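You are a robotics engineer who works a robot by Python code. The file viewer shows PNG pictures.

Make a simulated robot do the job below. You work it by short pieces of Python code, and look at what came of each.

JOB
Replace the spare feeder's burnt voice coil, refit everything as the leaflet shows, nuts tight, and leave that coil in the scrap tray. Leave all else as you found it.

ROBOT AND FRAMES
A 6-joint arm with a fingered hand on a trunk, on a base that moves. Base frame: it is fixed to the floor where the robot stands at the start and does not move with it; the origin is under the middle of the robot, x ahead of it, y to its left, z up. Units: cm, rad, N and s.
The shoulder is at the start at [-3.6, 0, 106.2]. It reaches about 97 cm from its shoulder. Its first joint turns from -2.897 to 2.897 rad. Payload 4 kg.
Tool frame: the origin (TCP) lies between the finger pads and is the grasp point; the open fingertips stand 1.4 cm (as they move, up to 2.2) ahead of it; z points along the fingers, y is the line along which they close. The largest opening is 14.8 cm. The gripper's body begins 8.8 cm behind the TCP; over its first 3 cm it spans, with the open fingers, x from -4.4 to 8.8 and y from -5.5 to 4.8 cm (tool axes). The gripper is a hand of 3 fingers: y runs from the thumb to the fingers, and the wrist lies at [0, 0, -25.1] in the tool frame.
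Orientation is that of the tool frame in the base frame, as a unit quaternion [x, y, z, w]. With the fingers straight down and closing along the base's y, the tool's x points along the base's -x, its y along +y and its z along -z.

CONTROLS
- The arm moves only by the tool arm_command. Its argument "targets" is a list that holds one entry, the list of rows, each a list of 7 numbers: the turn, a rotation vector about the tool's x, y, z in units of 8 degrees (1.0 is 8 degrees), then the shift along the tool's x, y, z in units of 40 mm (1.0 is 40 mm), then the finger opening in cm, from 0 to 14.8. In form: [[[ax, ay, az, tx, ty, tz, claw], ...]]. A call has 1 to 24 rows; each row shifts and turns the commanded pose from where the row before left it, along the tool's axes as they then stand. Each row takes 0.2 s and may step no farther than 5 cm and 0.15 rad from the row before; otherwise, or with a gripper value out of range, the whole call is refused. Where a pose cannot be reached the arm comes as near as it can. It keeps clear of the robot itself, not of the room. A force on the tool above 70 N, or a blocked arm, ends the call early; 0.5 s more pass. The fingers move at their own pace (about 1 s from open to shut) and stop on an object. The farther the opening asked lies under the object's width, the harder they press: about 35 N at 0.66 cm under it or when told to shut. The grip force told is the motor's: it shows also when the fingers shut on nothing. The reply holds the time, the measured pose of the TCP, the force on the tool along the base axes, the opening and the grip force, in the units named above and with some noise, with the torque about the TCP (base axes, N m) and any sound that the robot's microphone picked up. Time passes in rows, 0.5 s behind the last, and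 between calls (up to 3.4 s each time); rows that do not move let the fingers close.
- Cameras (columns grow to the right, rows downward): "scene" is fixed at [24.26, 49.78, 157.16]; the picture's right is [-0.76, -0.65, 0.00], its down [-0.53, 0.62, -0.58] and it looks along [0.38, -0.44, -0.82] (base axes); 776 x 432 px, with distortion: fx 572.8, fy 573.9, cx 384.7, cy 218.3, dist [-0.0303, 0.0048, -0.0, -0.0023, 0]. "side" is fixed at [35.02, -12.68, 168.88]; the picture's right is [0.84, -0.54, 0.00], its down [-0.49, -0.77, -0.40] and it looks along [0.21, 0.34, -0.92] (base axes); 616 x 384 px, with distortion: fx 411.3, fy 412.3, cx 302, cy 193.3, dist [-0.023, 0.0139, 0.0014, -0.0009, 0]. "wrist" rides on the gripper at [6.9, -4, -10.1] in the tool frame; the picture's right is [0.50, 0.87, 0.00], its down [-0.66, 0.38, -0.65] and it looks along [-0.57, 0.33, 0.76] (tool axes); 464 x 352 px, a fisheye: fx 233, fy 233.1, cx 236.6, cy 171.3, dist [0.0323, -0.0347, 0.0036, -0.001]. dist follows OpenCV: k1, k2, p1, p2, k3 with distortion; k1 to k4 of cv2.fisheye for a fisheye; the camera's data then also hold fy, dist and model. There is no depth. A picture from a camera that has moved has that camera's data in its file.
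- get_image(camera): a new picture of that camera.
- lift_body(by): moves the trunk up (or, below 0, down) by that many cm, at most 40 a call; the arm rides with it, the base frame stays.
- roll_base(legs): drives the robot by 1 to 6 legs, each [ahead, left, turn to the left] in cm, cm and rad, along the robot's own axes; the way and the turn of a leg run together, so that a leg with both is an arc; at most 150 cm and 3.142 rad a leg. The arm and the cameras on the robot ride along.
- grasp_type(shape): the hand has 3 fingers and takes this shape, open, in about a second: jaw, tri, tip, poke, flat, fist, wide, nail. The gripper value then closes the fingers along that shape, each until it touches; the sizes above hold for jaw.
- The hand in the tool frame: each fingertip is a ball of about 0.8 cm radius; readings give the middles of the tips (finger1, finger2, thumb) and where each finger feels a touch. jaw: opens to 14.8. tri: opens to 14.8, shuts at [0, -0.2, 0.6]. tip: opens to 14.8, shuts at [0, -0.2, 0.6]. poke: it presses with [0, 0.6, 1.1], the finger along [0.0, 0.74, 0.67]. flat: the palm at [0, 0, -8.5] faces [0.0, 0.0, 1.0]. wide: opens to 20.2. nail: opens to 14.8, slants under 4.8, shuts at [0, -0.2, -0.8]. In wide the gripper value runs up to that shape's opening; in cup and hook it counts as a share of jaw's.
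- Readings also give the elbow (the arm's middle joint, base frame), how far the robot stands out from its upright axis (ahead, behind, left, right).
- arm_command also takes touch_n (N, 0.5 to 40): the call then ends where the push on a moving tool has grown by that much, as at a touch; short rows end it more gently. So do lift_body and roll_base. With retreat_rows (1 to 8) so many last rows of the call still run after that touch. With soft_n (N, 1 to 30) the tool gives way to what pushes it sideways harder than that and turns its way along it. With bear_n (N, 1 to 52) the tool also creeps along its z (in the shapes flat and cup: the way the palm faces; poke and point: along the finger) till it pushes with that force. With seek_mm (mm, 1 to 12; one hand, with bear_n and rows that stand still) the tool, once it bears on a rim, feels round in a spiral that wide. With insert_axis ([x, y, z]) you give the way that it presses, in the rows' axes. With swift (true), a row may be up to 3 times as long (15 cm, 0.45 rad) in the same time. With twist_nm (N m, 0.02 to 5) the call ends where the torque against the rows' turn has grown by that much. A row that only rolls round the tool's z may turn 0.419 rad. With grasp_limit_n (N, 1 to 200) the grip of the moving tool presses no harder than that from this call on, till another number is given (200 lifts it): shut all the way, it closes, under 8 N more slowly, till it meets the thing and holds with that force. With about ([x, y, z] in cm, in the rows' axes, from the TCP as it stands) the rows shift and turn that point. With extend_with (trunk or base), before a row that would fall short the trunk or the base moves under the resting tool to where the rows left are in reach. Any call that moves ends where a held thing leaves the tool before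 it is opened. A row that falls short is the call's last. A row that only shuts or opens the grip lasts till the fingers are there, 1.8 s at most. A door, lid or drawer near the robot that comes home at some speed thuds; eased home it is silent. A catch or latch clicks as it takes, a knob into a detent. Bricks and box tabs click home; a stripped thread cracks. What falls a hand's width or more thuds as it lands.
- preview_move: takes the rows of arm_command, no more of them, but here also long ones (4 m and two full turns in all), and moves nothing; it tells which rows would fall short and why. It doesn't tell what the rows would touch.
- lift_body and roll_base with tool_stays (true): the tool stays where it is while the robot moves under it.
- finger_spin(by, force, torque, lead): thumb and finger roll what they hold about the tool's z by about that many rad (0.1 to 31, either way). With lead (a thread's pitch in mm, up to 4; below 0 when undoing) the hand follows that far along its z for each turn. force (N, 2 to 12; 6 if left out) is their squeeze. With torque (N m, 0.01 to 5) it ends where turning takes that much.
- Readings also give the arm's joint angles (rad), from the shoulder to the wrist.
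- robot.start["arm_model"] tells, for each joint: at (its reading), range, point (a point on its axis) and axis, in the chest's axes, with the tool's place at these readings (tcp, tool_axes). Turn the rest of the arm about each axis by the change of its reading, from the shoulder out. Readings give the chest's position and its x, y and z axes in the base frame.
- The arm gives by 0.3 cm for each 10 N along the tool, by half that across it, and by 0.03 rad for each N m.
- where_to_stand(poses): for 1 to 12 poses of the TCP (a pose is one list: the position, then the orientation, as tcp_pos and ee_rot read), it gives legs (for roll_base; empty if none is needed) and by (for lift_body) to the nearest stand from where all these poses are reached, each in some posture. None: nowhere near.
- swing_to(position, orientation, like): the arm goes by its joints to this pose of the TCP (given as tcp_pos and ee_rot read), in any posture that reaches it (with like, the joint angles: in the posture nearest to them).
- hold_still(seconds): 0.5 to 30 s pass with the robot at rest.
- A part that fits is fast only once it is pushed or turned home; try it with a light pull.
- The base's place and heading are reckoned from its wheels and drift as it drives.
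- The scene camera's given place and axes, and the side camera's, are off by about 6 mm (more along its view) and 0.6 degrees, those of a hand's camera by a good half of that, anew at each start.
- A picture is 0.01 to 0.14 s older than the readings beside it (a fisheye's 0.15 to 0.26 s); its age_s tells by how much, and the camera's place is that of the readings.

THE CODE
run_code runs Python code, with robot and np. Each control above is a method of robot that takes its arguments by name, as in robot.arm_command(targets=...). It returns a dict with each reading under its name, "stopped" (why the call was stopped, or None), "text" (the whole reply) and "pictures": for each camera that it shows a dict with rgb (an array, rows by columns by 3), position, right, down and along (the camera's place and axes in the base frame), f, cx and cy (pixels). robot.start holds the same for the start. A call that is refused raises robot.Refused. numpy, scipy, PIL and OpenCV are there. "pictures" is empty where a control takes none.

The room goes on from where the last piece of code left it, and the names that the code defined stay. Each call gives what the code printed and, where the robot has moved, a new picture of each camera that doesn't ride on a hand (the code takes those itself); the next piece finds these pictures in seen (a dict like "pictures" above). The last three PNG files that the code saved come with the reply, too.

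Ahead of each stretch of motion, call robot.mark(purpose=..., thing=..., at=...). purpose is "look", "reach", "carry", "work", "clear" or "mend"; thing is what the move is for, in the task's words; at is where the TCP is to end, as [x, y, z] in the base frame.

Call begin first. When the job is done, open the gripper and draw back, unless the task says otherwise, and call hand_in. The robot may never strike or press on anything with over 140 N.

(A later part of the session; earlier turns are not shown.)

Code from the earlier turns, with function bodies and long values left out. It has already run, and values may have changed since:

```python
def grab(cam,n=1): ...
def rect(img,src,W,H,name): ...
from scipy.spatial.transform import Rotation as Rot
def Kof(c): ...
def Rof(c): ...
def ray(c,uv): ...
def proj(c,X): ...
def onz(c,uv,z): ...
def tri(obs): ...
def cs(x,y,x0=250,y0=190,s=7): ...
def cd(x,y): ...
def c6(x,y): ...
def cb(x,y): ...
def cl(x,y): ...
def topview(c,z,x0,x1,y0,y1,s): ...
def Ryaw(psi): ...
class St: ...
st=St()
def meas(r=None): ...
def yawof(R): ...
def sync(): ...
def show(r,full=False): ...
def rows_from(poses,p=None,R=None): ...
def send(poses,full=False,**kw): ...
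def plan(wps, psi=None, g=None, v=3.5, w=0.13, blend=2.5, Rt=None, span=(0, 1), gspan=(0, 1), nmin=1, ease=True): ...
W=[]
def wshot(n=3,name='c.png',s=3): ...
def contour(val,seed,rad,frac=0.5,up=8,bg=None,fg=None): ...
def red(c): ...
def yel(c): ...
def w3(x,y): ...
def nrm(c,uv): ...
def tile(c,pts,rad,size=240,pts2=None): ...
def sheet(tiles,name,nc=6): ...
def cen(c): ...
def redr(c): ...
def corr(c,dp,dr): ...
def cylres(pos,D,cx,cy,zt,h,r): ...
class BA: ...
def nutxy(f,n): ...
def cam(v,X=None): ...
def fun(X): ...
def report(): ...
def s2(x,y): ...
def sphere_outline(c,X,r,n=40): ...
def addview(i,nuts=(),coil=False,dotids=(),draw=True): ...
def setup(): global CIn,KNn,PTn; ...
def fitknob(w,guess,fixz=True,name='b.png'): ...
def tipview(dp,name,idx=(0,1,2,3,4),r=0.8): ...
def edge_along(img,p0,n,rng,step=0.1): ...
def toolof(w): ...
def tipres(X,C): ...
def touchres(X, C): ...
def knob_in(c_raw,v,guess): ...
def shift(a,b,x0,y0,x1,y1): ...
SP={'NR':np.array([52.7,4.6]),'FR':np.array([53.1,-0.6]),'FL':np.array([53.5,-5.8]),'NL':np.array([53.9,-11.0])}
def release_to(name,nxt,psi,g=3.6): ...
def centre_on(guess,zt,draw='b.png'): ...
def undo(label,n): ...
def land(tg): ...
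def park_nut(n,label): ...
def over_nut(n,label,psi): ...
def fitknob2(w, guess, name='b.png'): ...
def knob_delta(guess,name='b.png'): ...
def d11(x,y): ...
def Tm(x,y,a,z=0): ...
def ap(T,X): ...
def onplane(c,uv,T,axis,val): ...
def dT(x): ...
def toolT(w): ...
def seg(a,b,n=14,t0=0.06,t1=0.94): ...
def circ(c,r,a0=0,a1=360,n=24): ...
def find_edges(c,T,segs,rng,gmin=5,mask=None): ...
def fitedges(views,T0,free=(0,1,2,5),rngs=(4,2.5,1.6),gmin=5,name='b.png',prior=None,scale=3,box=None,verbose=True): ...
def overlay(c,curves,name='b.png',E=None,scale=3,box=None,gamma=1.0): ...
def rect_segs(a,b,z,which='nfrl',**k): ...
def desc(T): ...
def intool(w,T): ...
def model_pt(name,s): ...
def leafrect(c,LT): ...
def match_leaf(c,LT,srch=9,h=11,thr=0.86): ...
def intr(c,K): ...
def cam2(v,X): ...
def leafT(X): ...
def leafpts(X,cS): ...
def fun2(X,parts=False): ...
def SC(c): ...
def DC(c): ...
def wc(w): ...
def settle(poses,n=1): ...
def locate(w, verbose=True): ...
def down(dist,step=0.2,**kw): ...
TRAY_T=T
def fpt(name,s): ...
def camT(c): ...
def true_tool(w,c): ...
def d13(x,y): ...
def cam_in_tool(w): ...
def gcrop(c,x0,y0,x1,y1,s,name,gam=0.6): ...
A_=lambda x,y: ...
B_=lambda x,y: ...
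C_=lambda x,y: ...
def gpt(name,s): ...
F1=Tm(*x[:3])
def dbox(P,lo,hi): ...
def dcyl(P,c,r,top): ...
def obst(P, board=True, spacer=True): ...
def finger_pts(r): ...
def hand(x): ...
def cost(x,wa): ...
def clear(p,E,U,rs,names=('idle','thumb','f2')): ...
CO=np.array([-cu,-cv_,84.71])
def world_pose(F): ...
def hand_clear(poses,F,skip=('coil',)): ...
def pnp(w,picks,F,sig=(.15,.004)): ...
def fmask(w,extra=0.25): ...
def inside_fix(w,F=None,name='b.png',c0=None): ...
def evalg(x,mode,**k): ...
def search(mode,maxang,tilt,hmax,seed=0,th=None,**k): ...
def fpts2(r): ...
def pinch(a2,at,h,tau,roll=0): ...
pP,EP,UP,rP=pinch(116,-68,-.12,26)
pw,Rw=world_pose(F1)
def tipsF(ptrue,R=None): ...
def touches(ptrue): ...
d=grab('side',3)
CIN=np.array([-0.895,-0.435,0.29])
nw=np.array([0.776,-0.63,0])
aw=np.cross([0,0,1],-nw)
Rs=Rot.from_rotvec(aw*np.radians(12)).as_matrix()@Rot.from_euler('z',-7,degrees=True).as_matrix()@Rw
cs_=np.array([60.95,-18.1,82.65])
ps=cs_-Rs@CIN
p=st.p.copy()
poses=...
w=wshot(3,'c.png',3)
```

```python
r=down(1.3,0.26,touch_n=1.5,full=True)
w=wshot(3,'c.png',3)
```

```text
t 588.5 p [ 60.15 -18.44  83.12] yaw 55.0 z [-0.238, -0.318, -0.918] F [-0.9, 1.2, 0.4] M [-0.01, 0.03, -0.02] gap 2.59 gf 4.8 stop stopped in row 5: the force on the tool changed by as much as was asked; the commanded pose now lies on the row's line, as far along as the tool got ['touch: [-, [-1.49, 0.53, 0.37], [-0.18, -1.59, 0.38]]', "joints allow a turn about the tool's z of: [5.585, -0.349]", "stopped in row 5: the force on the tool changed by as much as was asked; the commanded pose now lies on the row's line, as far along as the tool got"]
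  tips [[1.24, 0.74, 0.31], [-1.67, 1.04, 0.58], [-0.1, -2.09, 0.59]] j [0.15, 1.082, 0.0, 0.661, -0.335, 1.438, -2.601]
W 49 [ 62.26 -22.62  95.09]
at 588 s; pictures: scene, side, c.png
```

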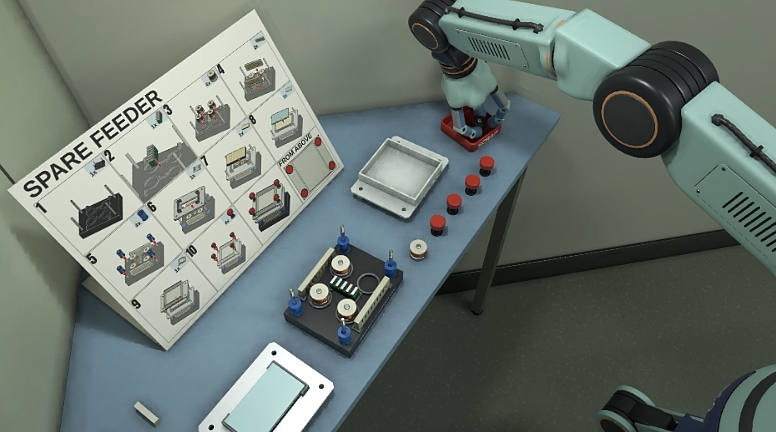

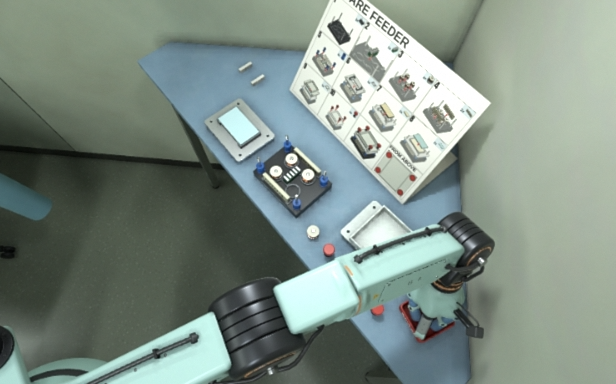

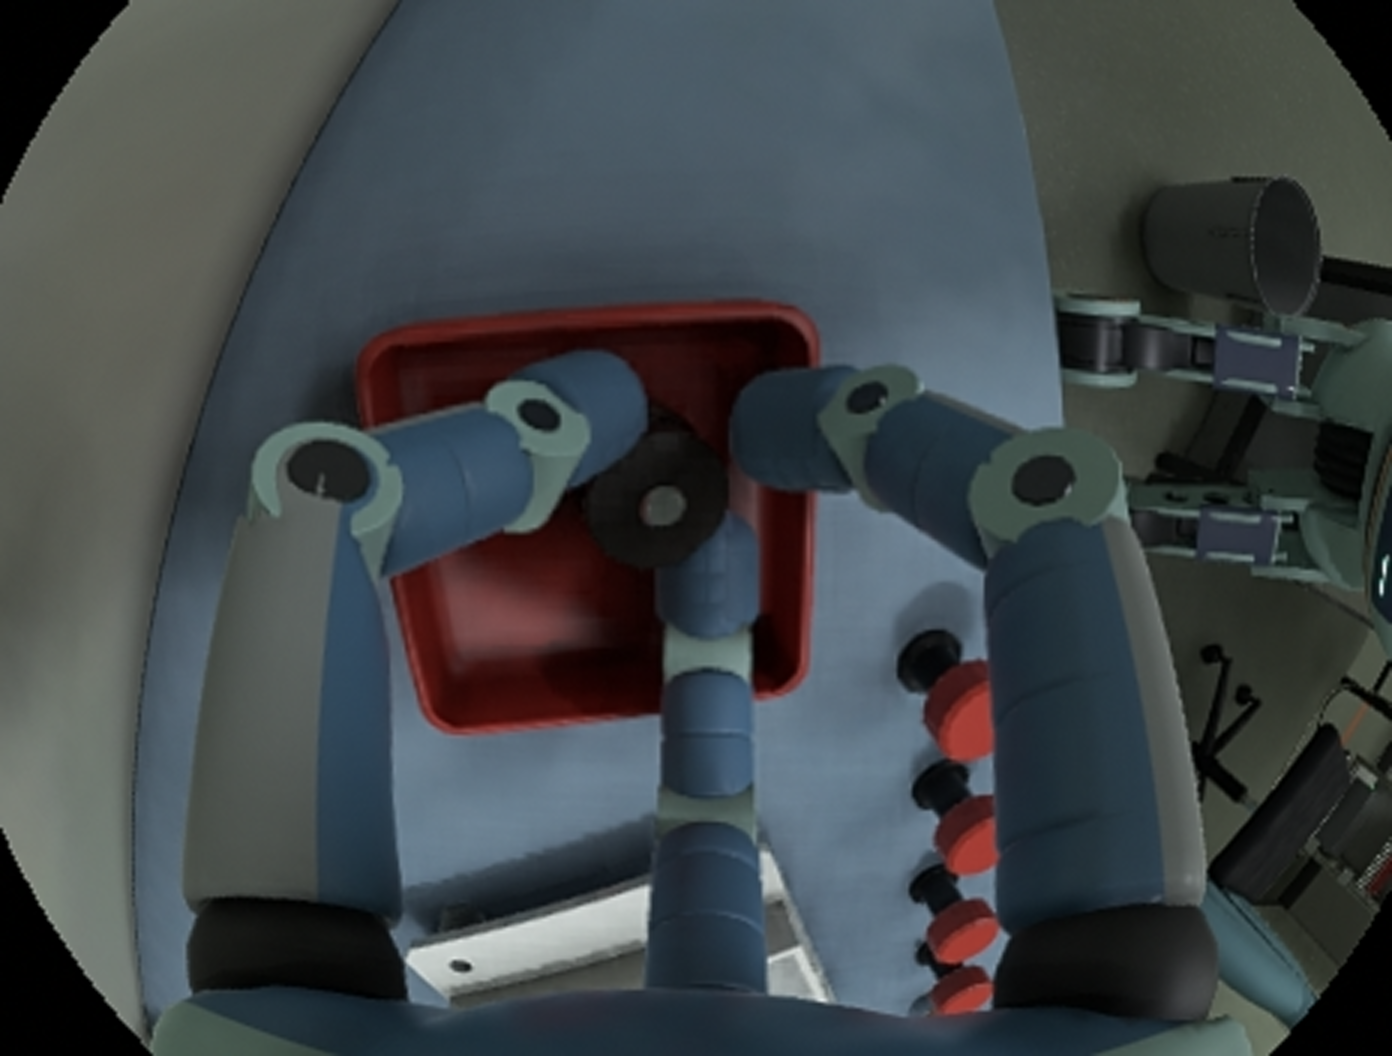

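```python
s=grab('scene',6); d=grab('side',6)
S_empty,D_empty=s,d
q=proj(SC(s),ap(F1,CO)); x,y=q.astype(int); gcrop(s,x-45,y-55,x+75,y+40,10,'a.png',0.7)
NC=np.array([52.10,10.17,82.17])
def fingers_world(p,R,g):
    out=[]
    r_=g/2+.8
    # outer line of each finger, from the touch readings
    q,rad=fpts2(r_)
    for a in (30,150,270):
        e=R@[np.cos(np.radians(a)),np.sin(np.radians(a)),0]
        P=p+q[:,:1]*e-q[:,1:]*R[:,2]
        P=np.vstack([P,p+(r_+1.35)*e-0.75*R[:,2]]); out.append((P,np.r_[rad,0.95]))
    return out
def cyl(P,c,r,top): 
    a=np.hypot(P[:,0]-c[0],P[:,1]-c[1])-r; b=P[:,2]-top; return np.where((a>0)&(b>0),np.hypot(a,b),np.maximum(a,b))
def box(P,T,hu,hv,top):
    L=ap(np.linalg.inv(T),P); a=np.c_[np.abs(L[:,0])-hu,np.abs(L[:,1])-hv,P[:,2]-top]; return np.linalg.norm(np.maximum(a,0),axis=1)+np.minimum(a.max(1),0)
NRr=ap(F1,np.array([-4.185,-6.145,0]))
for dy in (-40,-30,-20,-10,0,10,20):
    Z=Rot.from_euler('z',dy,degrees=True).as_matrix(); R_=Z@Rw; p_=NC+Z@F1[:3,:3]@pP+[0,0,-0.13]
    o={}
    for P,rad in fingers_world(p_,R_,4.0):
        for k,v in dict(rod=cyl(P,NRr,.32,88.8),sp=cyl(P,NRr,.9,85),base=box(P,F1,5.7,7.6,82.5),nut=cyl(P,SP['NR'],1.35,82.95),plate=box(P,TRAY_T,5.5,7.4,82.1),rim=box(P,TRAY_T,5.5,4.75,83.7)).items():
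            o[k]=round(min(o.get(k,9),float((v-rad).min())),2)
    print(dy,o)
```

```text
-40 {'rod': 2.32, 'sp': 1.74, 'base': 1.01, 'nut': -0.4, 'plate': 2.87, 'rim': 2.04}
-30 {'rod': 1.78, 'sp': 1.2, 'base': 0.66, 'nut': 0.03, 'plate': 2.26, 'rim': 1.52}
-20 {'rod': 0.88, 'sp': 0.3, 'base': 0.41, 'nut': 0.61, 'plate': 1.76, 'rim': 1.52}
-10 {'rod': -0.13, 'sp': -0.66, 'base': 0.28, 'nut': 1.25, 'plate': 1.48, 'rim': 2.03}
0 {'rod': -0.9, 'sp': -1.12, 'base': 0.26, 'nut': 1.57, 'plate': 1.4, 'rim': 2.8}
10 {'rod': -0.71, 'sp': -0.78, 'base': 0.45, 'nut': 1.93, 'plate': 1.46, 'rim': 3.66}
20 {'rod': -0.54, 'sp': 0.19, 'base': 0.81, 'nut': 1.68, 'plate': 1.79, 'rim': 4.26}
at 588 s; pictures: a.png
```

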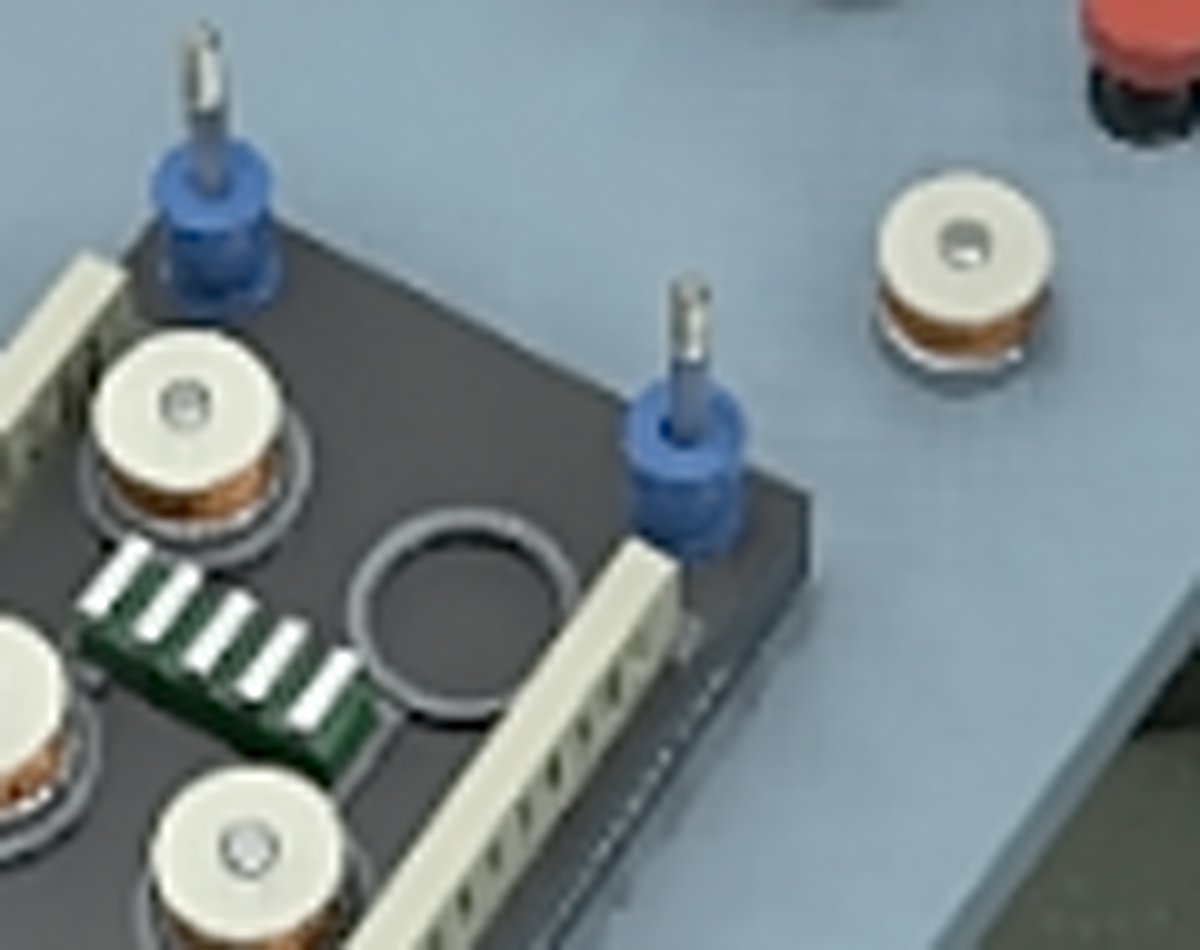

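```python
FRr=ap(F1,np.array([4.185,-6.145,0]))
def newclear(dy,g=3.7,dz=-0.13,NC=NC):
    Z=Rot.from_euler('z',dy,degrees=True).as_matrix(); R_=Z@Rw; p_=NC+Z@F1[:3,:3]@pP+[0,0,dz]
    o={}
    for h in (0,1,2,4,7):
      for P,rad in fingers_world(p_+[0,0,h],R_,g):
        for k,v in dict(rod=cyl(P,NRr,.32,88.8),sp=cyl(P,NRr,.9,85),base=box(P,F1,5.7,7.6,82.5),nut=cyl(P,SP['NR'],1.35,82.95),plate=box(P,TRAY_T,5.5,7.4,82.1),rim=box(P,TRAY_T,5.5,4.75,83.7)).items():
            o[k]=round(min(o.get(k,9),float((v-rad).min())),2)
    return o
for dy in list(range(-130,-35,10))+[-28,-25,-22,-19,25,30,35,40]: print(dy,newclear(dy))
# new coil and seat by the fixed cameras
COIL=[circ([0,0,0],1.35,n=32)]
Tn=fitedges([(SC(s),COIL),(DC(d),COIL)],Tm(52.10,10.17,0)@np.block([[np.eye(3),np.array([[0],[0],[82.17]])],[np.zeros((1,3)),np.ones((1,1))]]),free=(0,1,2),rngs=(2,1.5),name='b.png')
print(desc(Tn))
```

```text
-130 {'rod': 1.07, 'sp': 0.73, 'base': 1.15, 'nut': 2.11, 'plate': 1.58, 'rim': 1.65}
-120 {'rod': 1.03, 'sp': 0.7, 'base': 1.05, 'nut': 2.8, 'plate': 1.62, 'rim': 2.15}
-110 {'rod': 1.32, 'sp': 0.98, 'base': 1.04, 'nut': 2.37, 'plate': 1.94, 'rim': 2.9}
-100 {'rod': 1.84, 'sp': 1.47, 'base': 1.18, 'nut': 1.67, 'plate': 2.47, 'rim': 3.77}
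-90 {'rod': 2.49, 'sp': 2.1, 'base': 1.53, 'nut': 1.0, 'plate': 3.12, 'rim': 4.69}
-80 {'rod': 3.19, 'sp': 2.79, 'base': 2.02, 'nut': 0.43, 'plate': 3.84, 'rim': 5.63}
-70 {'rod': 3.81, 'sp': 3.23, 'base': 2.58, 'nut': 0.04, 'plate': 4.55, 'rim': 4.78}
-60 {'rod': 3.51, 'sp': 2.93, 'base': 2.04, 'nut': -0.19, 'plate': 4.38, 'rim': 3.84}
-50 {'rod': 2.95, 'sp': 2.37, 'base': 1.54, 'nut': -0.39, 'plate': 3.63, 'rim': 2.91}
-40 {'rod': 2.39, 'sp': 1.81, 'base': 1.12, 'nut': -0.28, 'plate': 2.92, 'rim': 2.13}
-28 {'rod': 1.66, 'sp': 1.08, 'base': 0.73, 'nut': 0.21, 'plate': 2.21, 'rim': 1.6}
-25 {'rod': 1.39, 'sp': 0.81, 'base': 0.65, 'nut': 0.36, 'plate': 2.06, 'rim': 1.58}
-22 {'rod': 1.12, 'sp': 0.54, 'base': 0.59, 'nut': 0.53, 'plate': 1.93, 'rim': 1.61}
-19 {'rod': 0.83, 'sp': 0.25, 'base': 0.53, 'nut': 0.71, 'plate': 1.81, 'rim': 1.68}
25 {'rod': -0.19, 'sp': 0.66, 'base': 1.09, 'nut': 1.4, 'plate': 2.11, 'rim': 4.59}
30 {'rod': 0.25, 'sp': 1.12, 'base': 1.36, 'nut': 1.13, 'plate': 2.36, 'rim': 4.88}
35 {'rod': 0.65, 'sp': 1.59, 'base': 1.66, 'nut': 0.87, 'plate': 2.64, 'rim': 5.18}
40 {'rod': 1.11, 'sp': 2.07, 'base': 1.98, 'nut': 0.64, 'plate': 2.93, 'rim': 5.45}
  seg res [(0, 32, -0.09)]
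  seg res [(0, 32, -0.1)]
pos [52.08 10.22 82.26] yaw 0.00 pitch 0.00 roll 0.00
at 588 s; pictures: b.png
```

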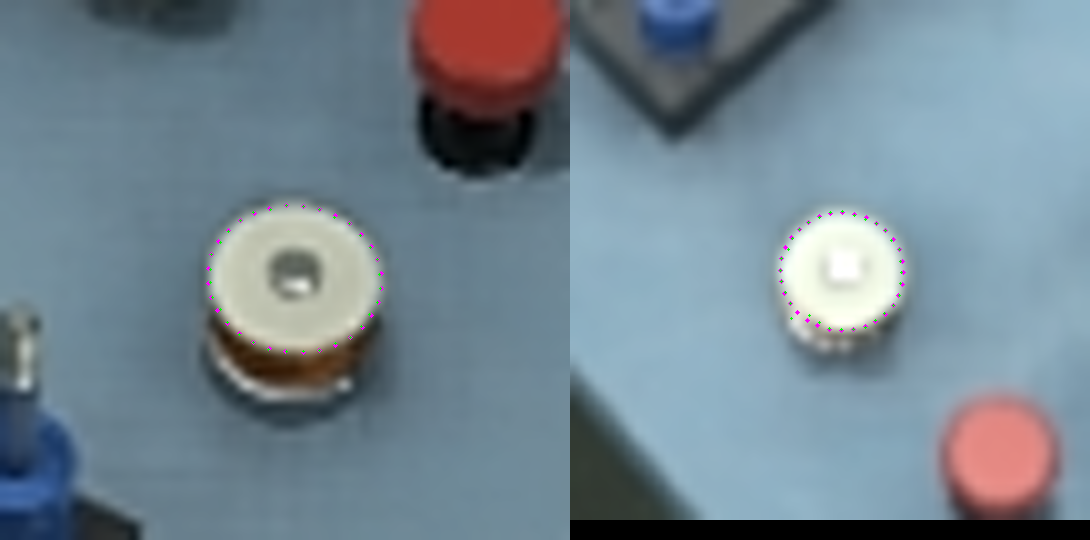

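```python
NC=np.array([52.09,10.20,82.2])
Zn=Rot.from_euler('z',-23,degrees=True).as_matrix(); Rn=Zn@Rw; pn=NC+Zn@F1[:3,:3]@pP+[0,0,-0.13]
print(pn)
robot.mark(purpose='clear',thing='burnt voice coil',at=list(st.p+[0,0,3]))
p=st.p.copy()
send([(p,st.R,3.4)])
robot.mark(purpose='reach',thing='new voice coil',at=list(pn))
poses=plan([[p[0],p[1],89.5],[pn[0]+0.3,pn[1]-1.5,90.0],pn+[0,0,4.5],pn+[0,0,2.0]],Rt=Rn,g=3.8,v=3.8,blend=3.0,span=(0.15,0.8),gspan=(0.15,0.3))
o={}
for q in poses:
    for P,rad in fingers_world(*q):
        for k,v in dict(rod=cyl(P,NRr,.32,88.8),sp=cyl(P,NRr,.9,85),nut=cyl(P,SP['NR'],1.35,82.95),rim=box(P,TRAY_T,5.5,4.75,83.7)).items(): o[k]=round(min(o.get(k,9),float((v-rad).min())),2)
print(len(poses),o)
if min(o.values())>0.6:
    r=send(settle(poses,1),full=True)
    w=wshot(4,'c.png',3)
```

```text
[51.273 10.037 82.99 ]
t 589.4 p [ 60.16 -18.45  83.13] yaw 55.0 z [-0.238, -0.318, -0.918] F [0.3, -0.5, 0.3] M [0.06, 0.02, -0.05] gap 3.27 gf 0.1 stop None ['mean force: [0.22, -0.17, -0.6]', 'touch: [-, -, [-0.24, -1.89, 0.32]]', "joints allow a turn about the tool's z of: [5.585, -0.349]"]
13 {'rod': 1.17, 'sp': 1.07, 'nut': 1.33, 'rim': 3.07}
t 592.4 p [51.21 10.19 85.18] yaw 41.1 z [-0.433, -0.083, -0.898] F [0.1, -0.7, 0.2] M [-0.02, 0.01, 0.01] gap 3.63 gf 0.1 stop None ["joints allow a turn about the tool's z of: [5.061, -0.873]"]
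  tips [[2.22, 1.32, 0.56], [-2.36, 1.37, 0.59], [-0.04, -2.59, 0.6]] j [-0.187, 0.895, 0.0, 1.007, -0.031, 1.524, -2.089]
W 50 [53.2   3.44 95.86]
at 592 s; pictures: scene, side, c.png
```

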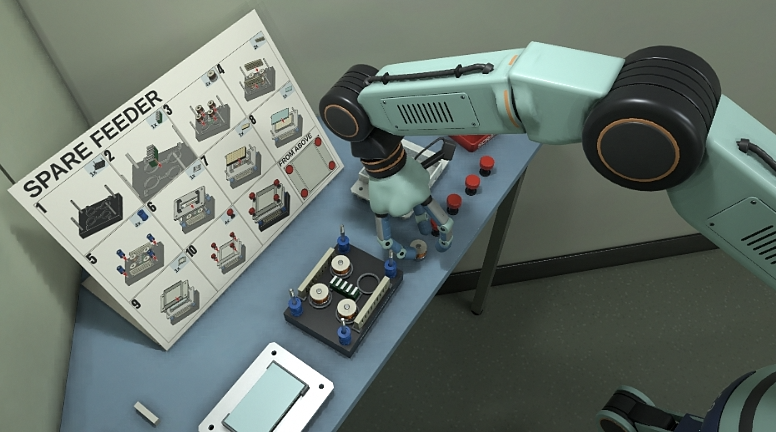

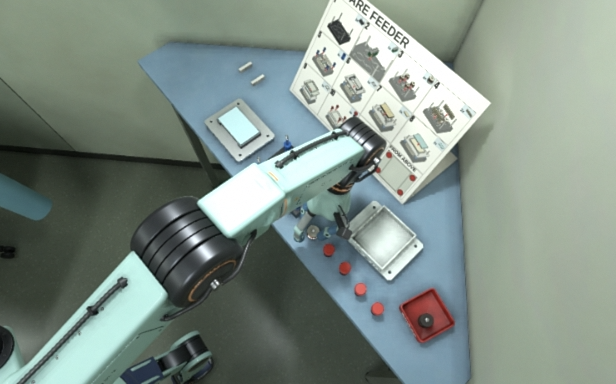

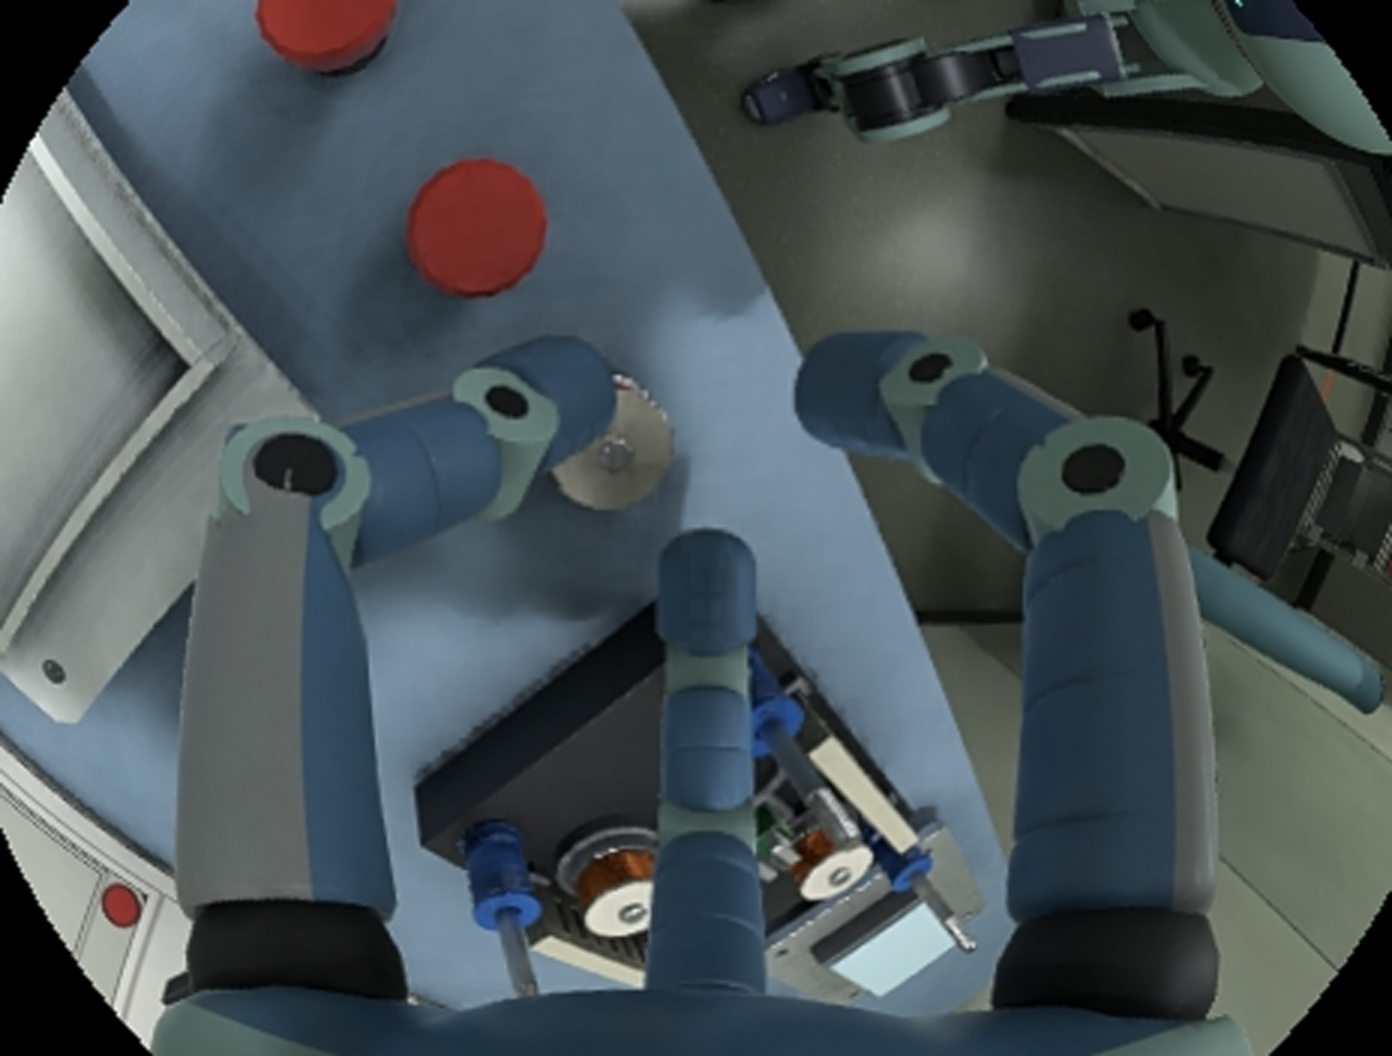

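```python
def T3(p,R=np.eye(3)):
    T=np.eye(4); T[:3,:3]=R; T[:3,3]=p; return T
def coil_in_tool(w,guess,free=(0,1,2),name='b.png',gmin=4,r=1.35,rngs=(4,2.5,1.6)):
    c=wc(w); T=fitedges([(c,[circ([0,0,0],r,n=48)],fmask(w,0.0))],T3(guess),free=free,rngs=rngs,gmin=gmin,name=name)
    p,R=toolof(w); return T[:3,3],R.T@(T[:3,3]-p),T[:3,3]-p
w=W[50]
print(coil_in_tool(w,NC,free=(0,1)),toolof(w)[0])
print(coil_in_tool(w,NC,name=None))
print('wanted offset',NC-pn-[0,0,2])
p45=toolof(W[45])[0]
print('old',coil_in_tool(W[45],p45+ap(F1,CO)-np.array([52.59,19.91,85.66]),gmin=1.5,name='a.png'), Rw.T@(ap(F1,CO)-np.array([52.59,19.91,85.66])))
```

```text
seg res [(0, 32, -0.12)]
(array([51.913, 10.003, 82.2  ]), array([-1.55 , -1.281,  2.192]), array([ 0.862, -0.167, -2.842])) [51.051 10.17  85.042]
  seg res [(0, 32, -0.0)]
(array([51.888, 10.132, 81.978]), array([-1.7  , -1.217,  2.392]), array([ 0.837, -0.038, -3.065]))
wanted offset [ 0.817  0.163 -2.79 ]
  seg res [(0, 43, 0.08)]
old (array([53.039, 20.497, 84.658]), array([-0.935, -0.549,  0.539]), array([ 0.616,  0.413, -0.956])) [-1.014 -0.557  0.493]
at 592 s; pictures: b.png, a.png
```

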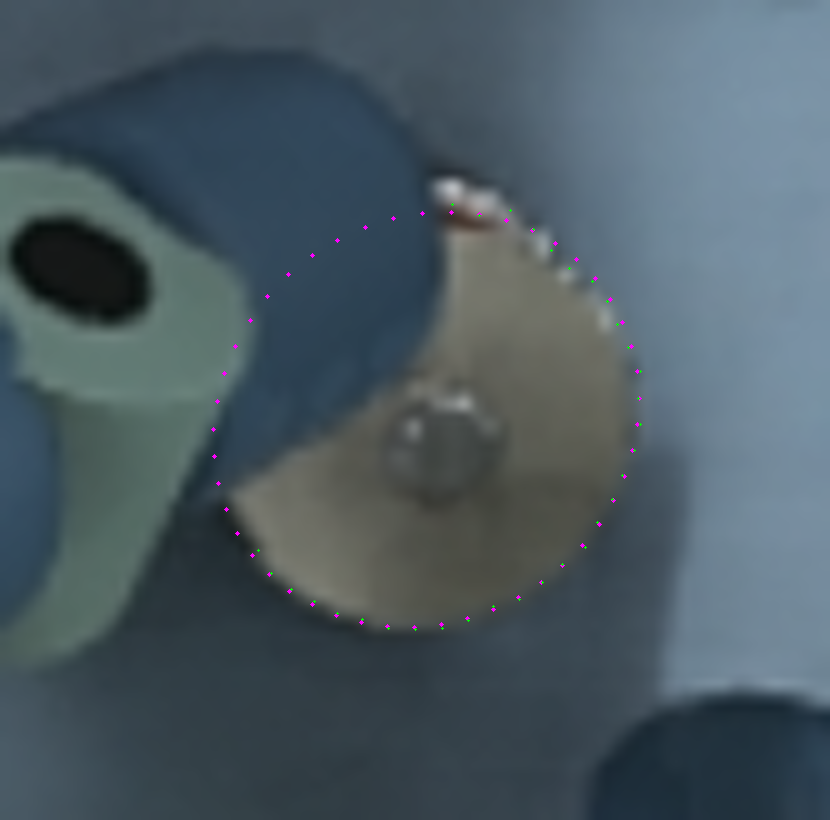

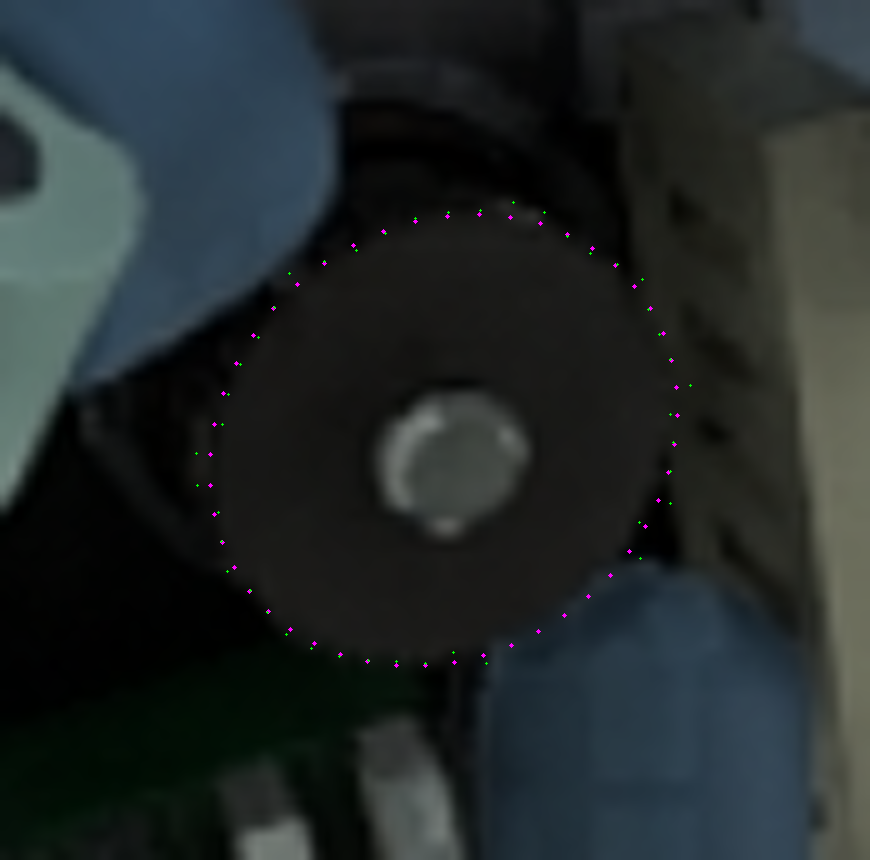

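```python
pn2=pn+[0.03,-0.2,0]
robot.mark(purpose='reach',thing='new voice coil',at=list(pn2))
r=send(settle(plan([pn2+[0,0,1.2],pn2],v=0.5,blend=0.5,ease=False),2),touch_n=3,full=True)
w=wshot(4,'c.png',3)
p,R=toolof(w)
print(coil_in_tool(w,p+NC-pn)); print('wanted',NC-pn, Rn.T@(NC-pn))
```

```text
t 593.9 p [51.18  9.84 83.08] yaw 41.1 z [-0.431, -0.084, -0.899] F [1.0, -0.3, 0.6] M [-0.01, 0.01, -0.01] gap 3.63 gf 0.0 stop None ['mean force: [-0.29, -0.21, 0.06]', "joints allow a turn about the tool's z of: [5.061, -0.873]"]
  tips [[2.22, 1.32, 0.56], [-2.36, 1.37, 0.59], [-0.04, -2.59, 0.6]] j [-0.183, 0.927, 0.0, 1.004, -0.033, 1.494, -2.091]
W 51 [53.45  3.21 93.85]
  seg res [(0, 42, 0.02)]
(array([52.083, 10.174, 82.158]), array([-0.991, -0.46 ,  0.427]), array([ 0.757,  0.247, -0.861]))
wanted [ 0.817  0.163 -0.79 ] [-0.948 -0.547  0.345]
at 594 s; pictures: scene, side, c.png, b.png
```

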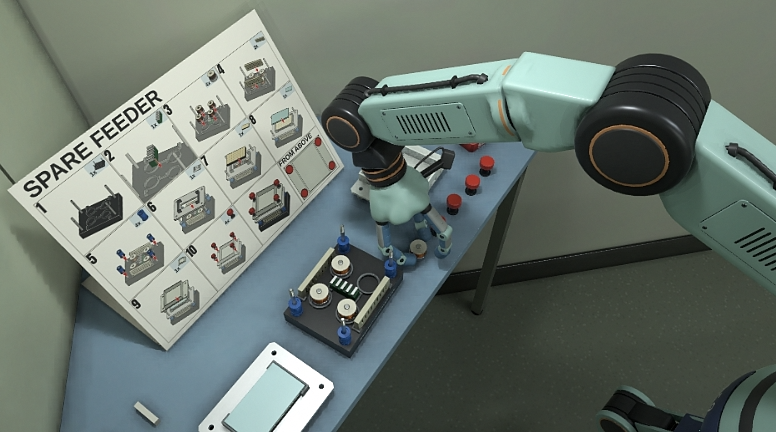

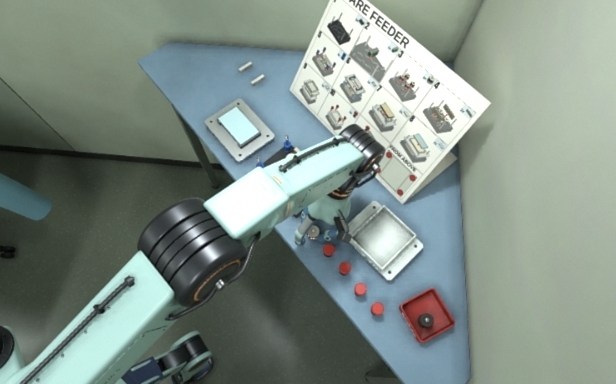

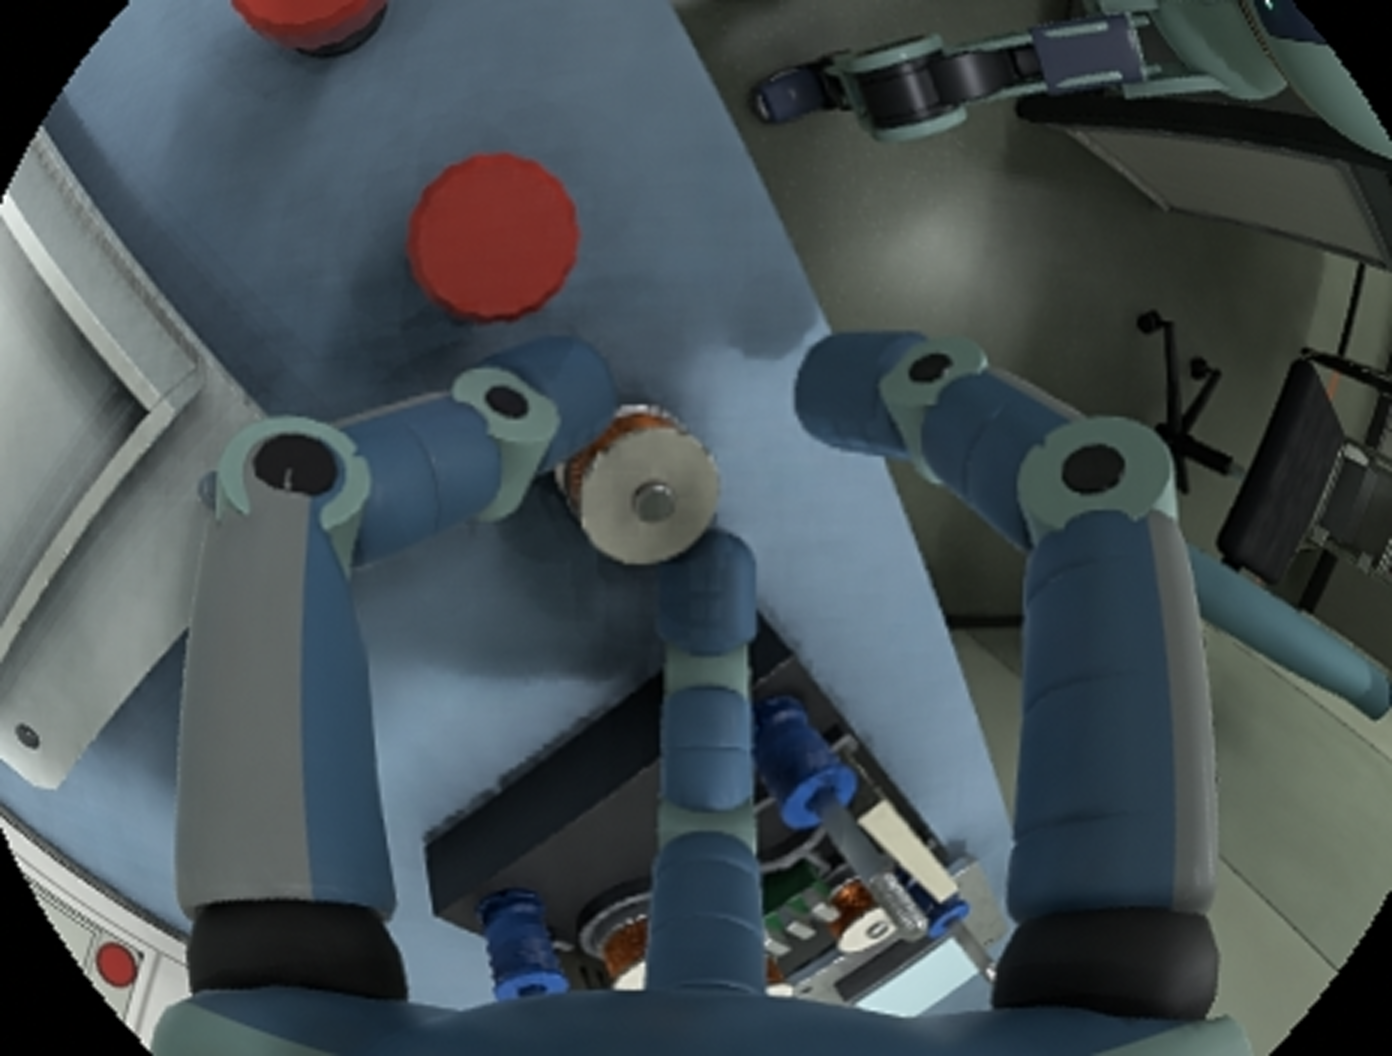

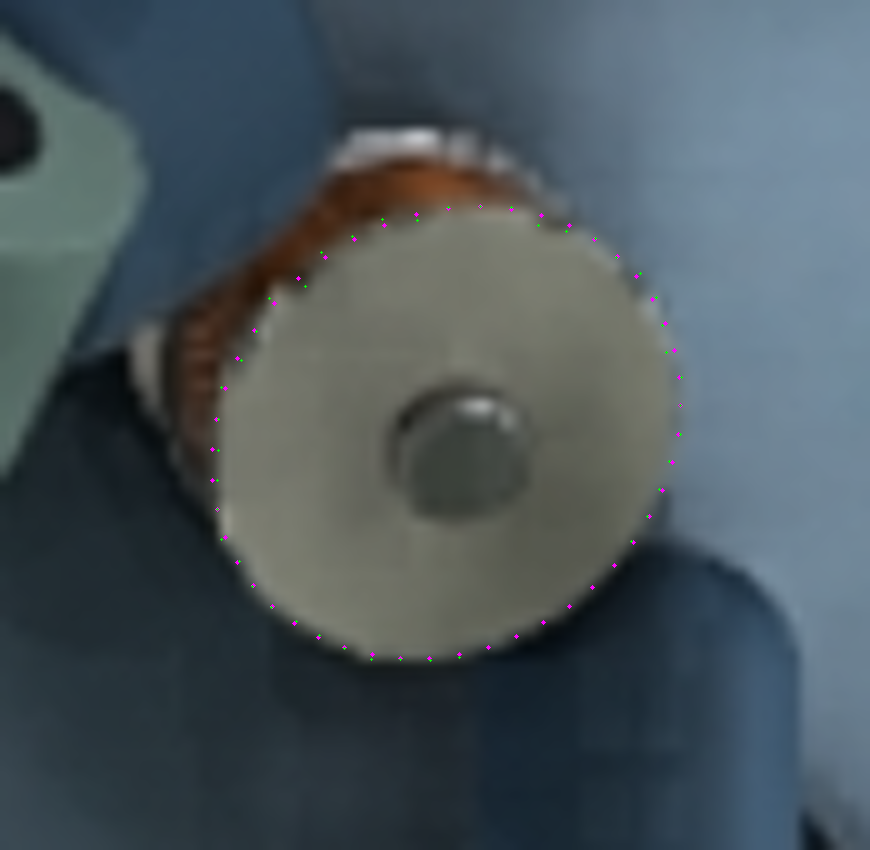

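```python
robot.mark(purpose='reach',thing='new voice coil',at=list(st.p))
idle=Zn@F1[:3,:3]@np.array([np.cos(np.radians(204)),np.sin(np.radians(204)),0])
p0=st.p.copy(); p1=p0-0.08*idle+[0,0.04,-0.04]
r=send(settle([(p1,st.R,2.5)],3),grasp_limit_n=5,full=True)
w=wshot(4,'c.png',3)
p,R=toolof(w)
print(coil_in_tool(w,p+NC-pn))
```

```text
t 595.2 p [51.43 10.   82.99] yaw 41.1 z [-0.431, -0.083, -0.898] F [-0.6, -0.7, 0.0] M [0.04, 0.02, 0.0] gap 2.58 gf 3.1 stop None ['mean force: [0.21, 0.05, 0.0]', 'touch: [-, [-1.36, 0.79, 0.38], [-0.28, -1.5, 0.35]]', "joints allow a turn about the tool's z of: [5.061, -0.873]"]
  tips [[1.13, 0.61, 0.33], [-1.84, 1.16, 0.67], [0.08, -2.11, 0.6]] j [-0.183, 0.93, 0.0, 0.998, -0.033, 1.496, -2.091]
W 52 [53.5   3.42 93.78]
  seg res [(0, 29, -0.02)]
(array([52.   , 10.385, 82.208]), array([-0.852, -0.375,  0.388]), array([ 0.629,  0.227, -0.755]))
at 595 s; pictures: scene, side, c.png, b.png
```

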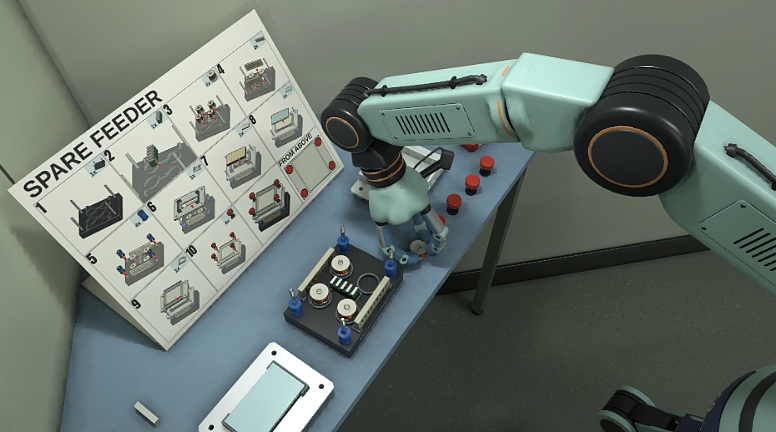

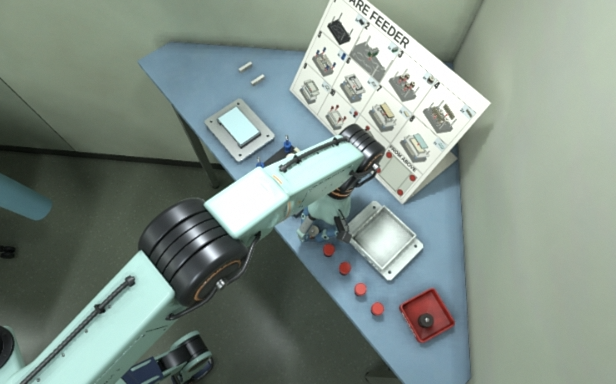

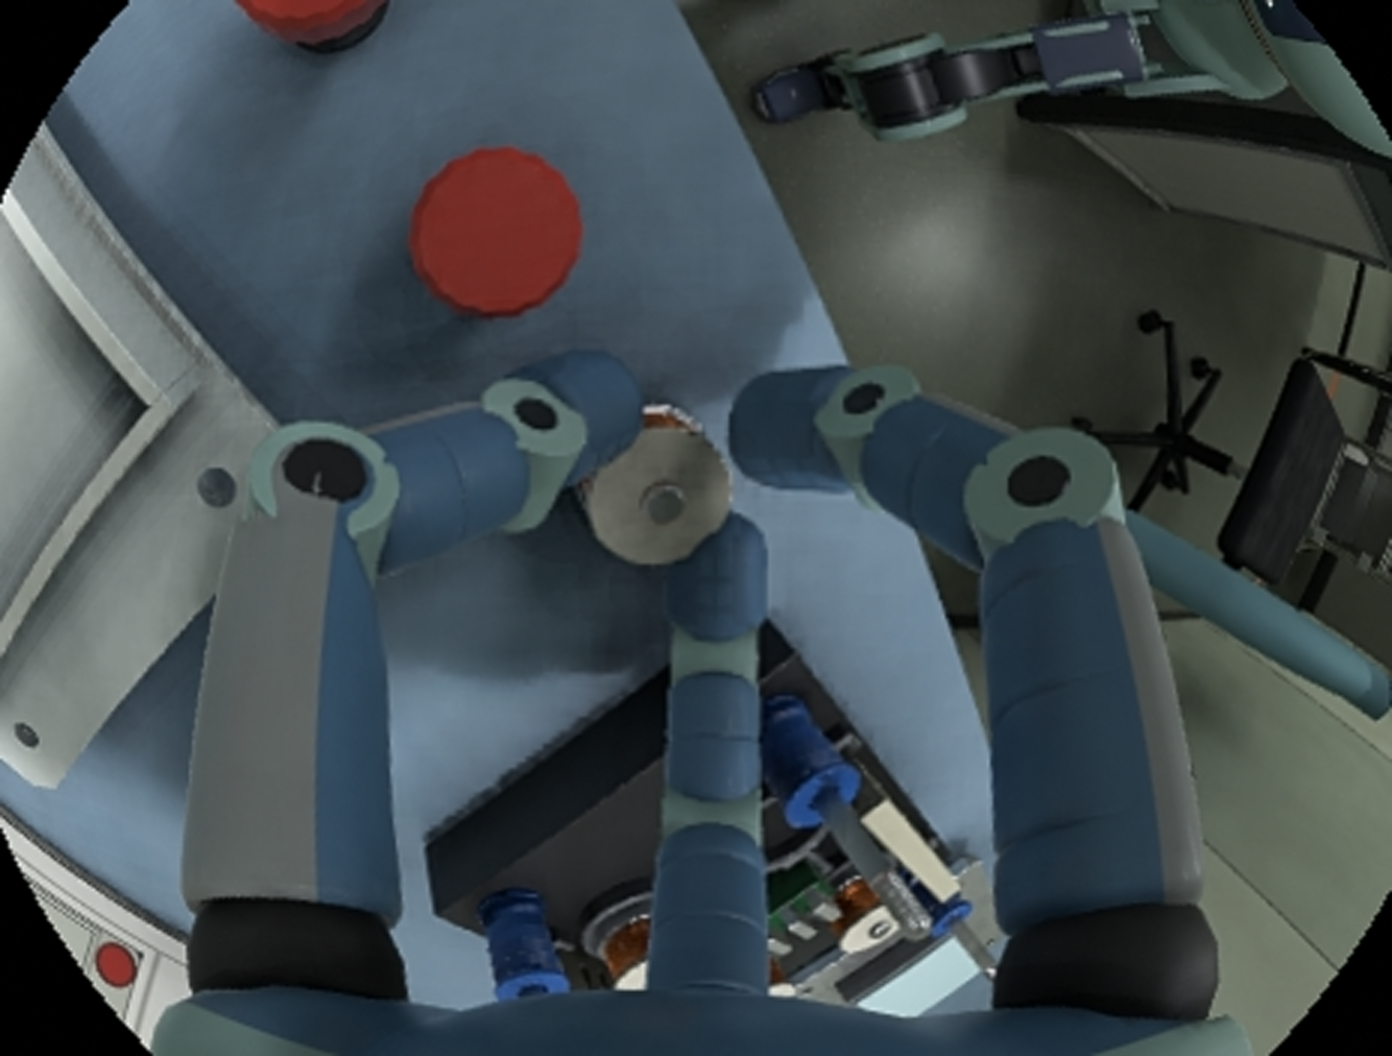

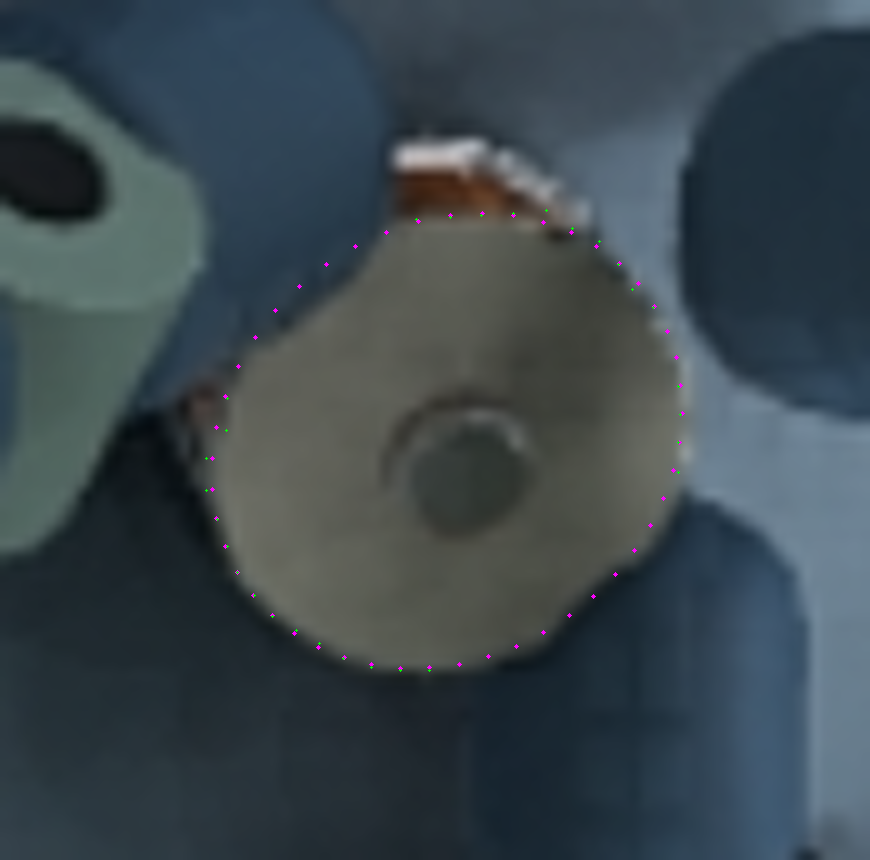

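```python
CIN2=np.array([-0.85,-0.375,0.39])
W_new_grip=w
seat=ap(F1,CO); pseat=seat-Rw@CIN2; print(pseat)
robot.mark(purpose='carry',thing='new voice coil',at=list(pseat))
p=st.p.copy()
first=[(p+[0,0,z],st.R,st.g) for z in (0.2,0.7)]
sp_,st.p=st.p.copy(),first[-1][0].copy()
poses=plan([[p[0],p[1],93.6],[pseat[0],pseat[1],93.6],pseat+[0,0,1.9]],Rt=Rw,v=2.6,blend=2.6,span=(0.3,0.75)); st.p=sp_
poses=first+poses
print(len(poses),hand_clear(poses,F1))
o=9
for q in poses:
    cb=q[0]+q[1]@CIN2-[0,0,2.25]
    o=min(o,max(np.hypot(*(cb-NRr)[:2])-1.7,cb[2]-88.8))
print('coil to rod',o)
if o>0.7 and min(list(hand_clear(poses,F1).values())+[9])>0.3:
    r=send(settle(poses,1),full=True)
    w=wshot(4,'c.png',3); Tt=inside_fix(w,name=None); print(desc(Tt))
    p,R=toolof(w); print(coil_in_tool(w,p+R@CIN2))
```

```text
[52.769 19.94  85.465]
14 {'NRrod': 1.06, 'FRrod': 0.74, 'board': 1.11, 'NRsp': 1.03}
coil to rod 1.7242831034326258
t 598.7 p [52.85 20.07 87.42] yaw 64.1 z [-0.362, -0.245, -0.9] F [1.0, 0.8, -0.7] M [0.04, 0.03, -0.04] gap 2.45 gf 1.1 stop None ['touch: [-, [-1.52, 0.72, 0.4], [-0.24, -1.63, 0.42]]', "joints allow a turn about the tool's z of: [5.236, -0.698]"]
  tips [[1.53, 0.82, 0.5], [-1.89, 1.06, 0.65], [0.08, -2.11, 0.6]] j [-0.389, 1.04, 0.0, 0.656, -0.155, 1.73, -2.281]
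W 53 [57.27 14.72 98.19]
  seg res [(0, 13, 0.11), (1, 4, 0.0), (2, 4, -0.3), (3, 4, -0.55), (4, 24, -0.02), (5, 5, -0.49), (6, 1, 0.29), (7, 8, 0.15), (8, 5, -0.51), (9, 5, -0.1), (10, 10, -0.25)]
pos [52.82 19.95 87.39] yaw 66.84 pitch 22.23 roll 13.65
  seg res [(0, 29, 0.04)]
(array([53.318, 20.455, 86.767]), array([-0.759, -0.477,  0.22 ]), array([ 0.606,  0.369, -0.59 ]))
at 599 s; pictures: scene, side, c.png, b.png
```

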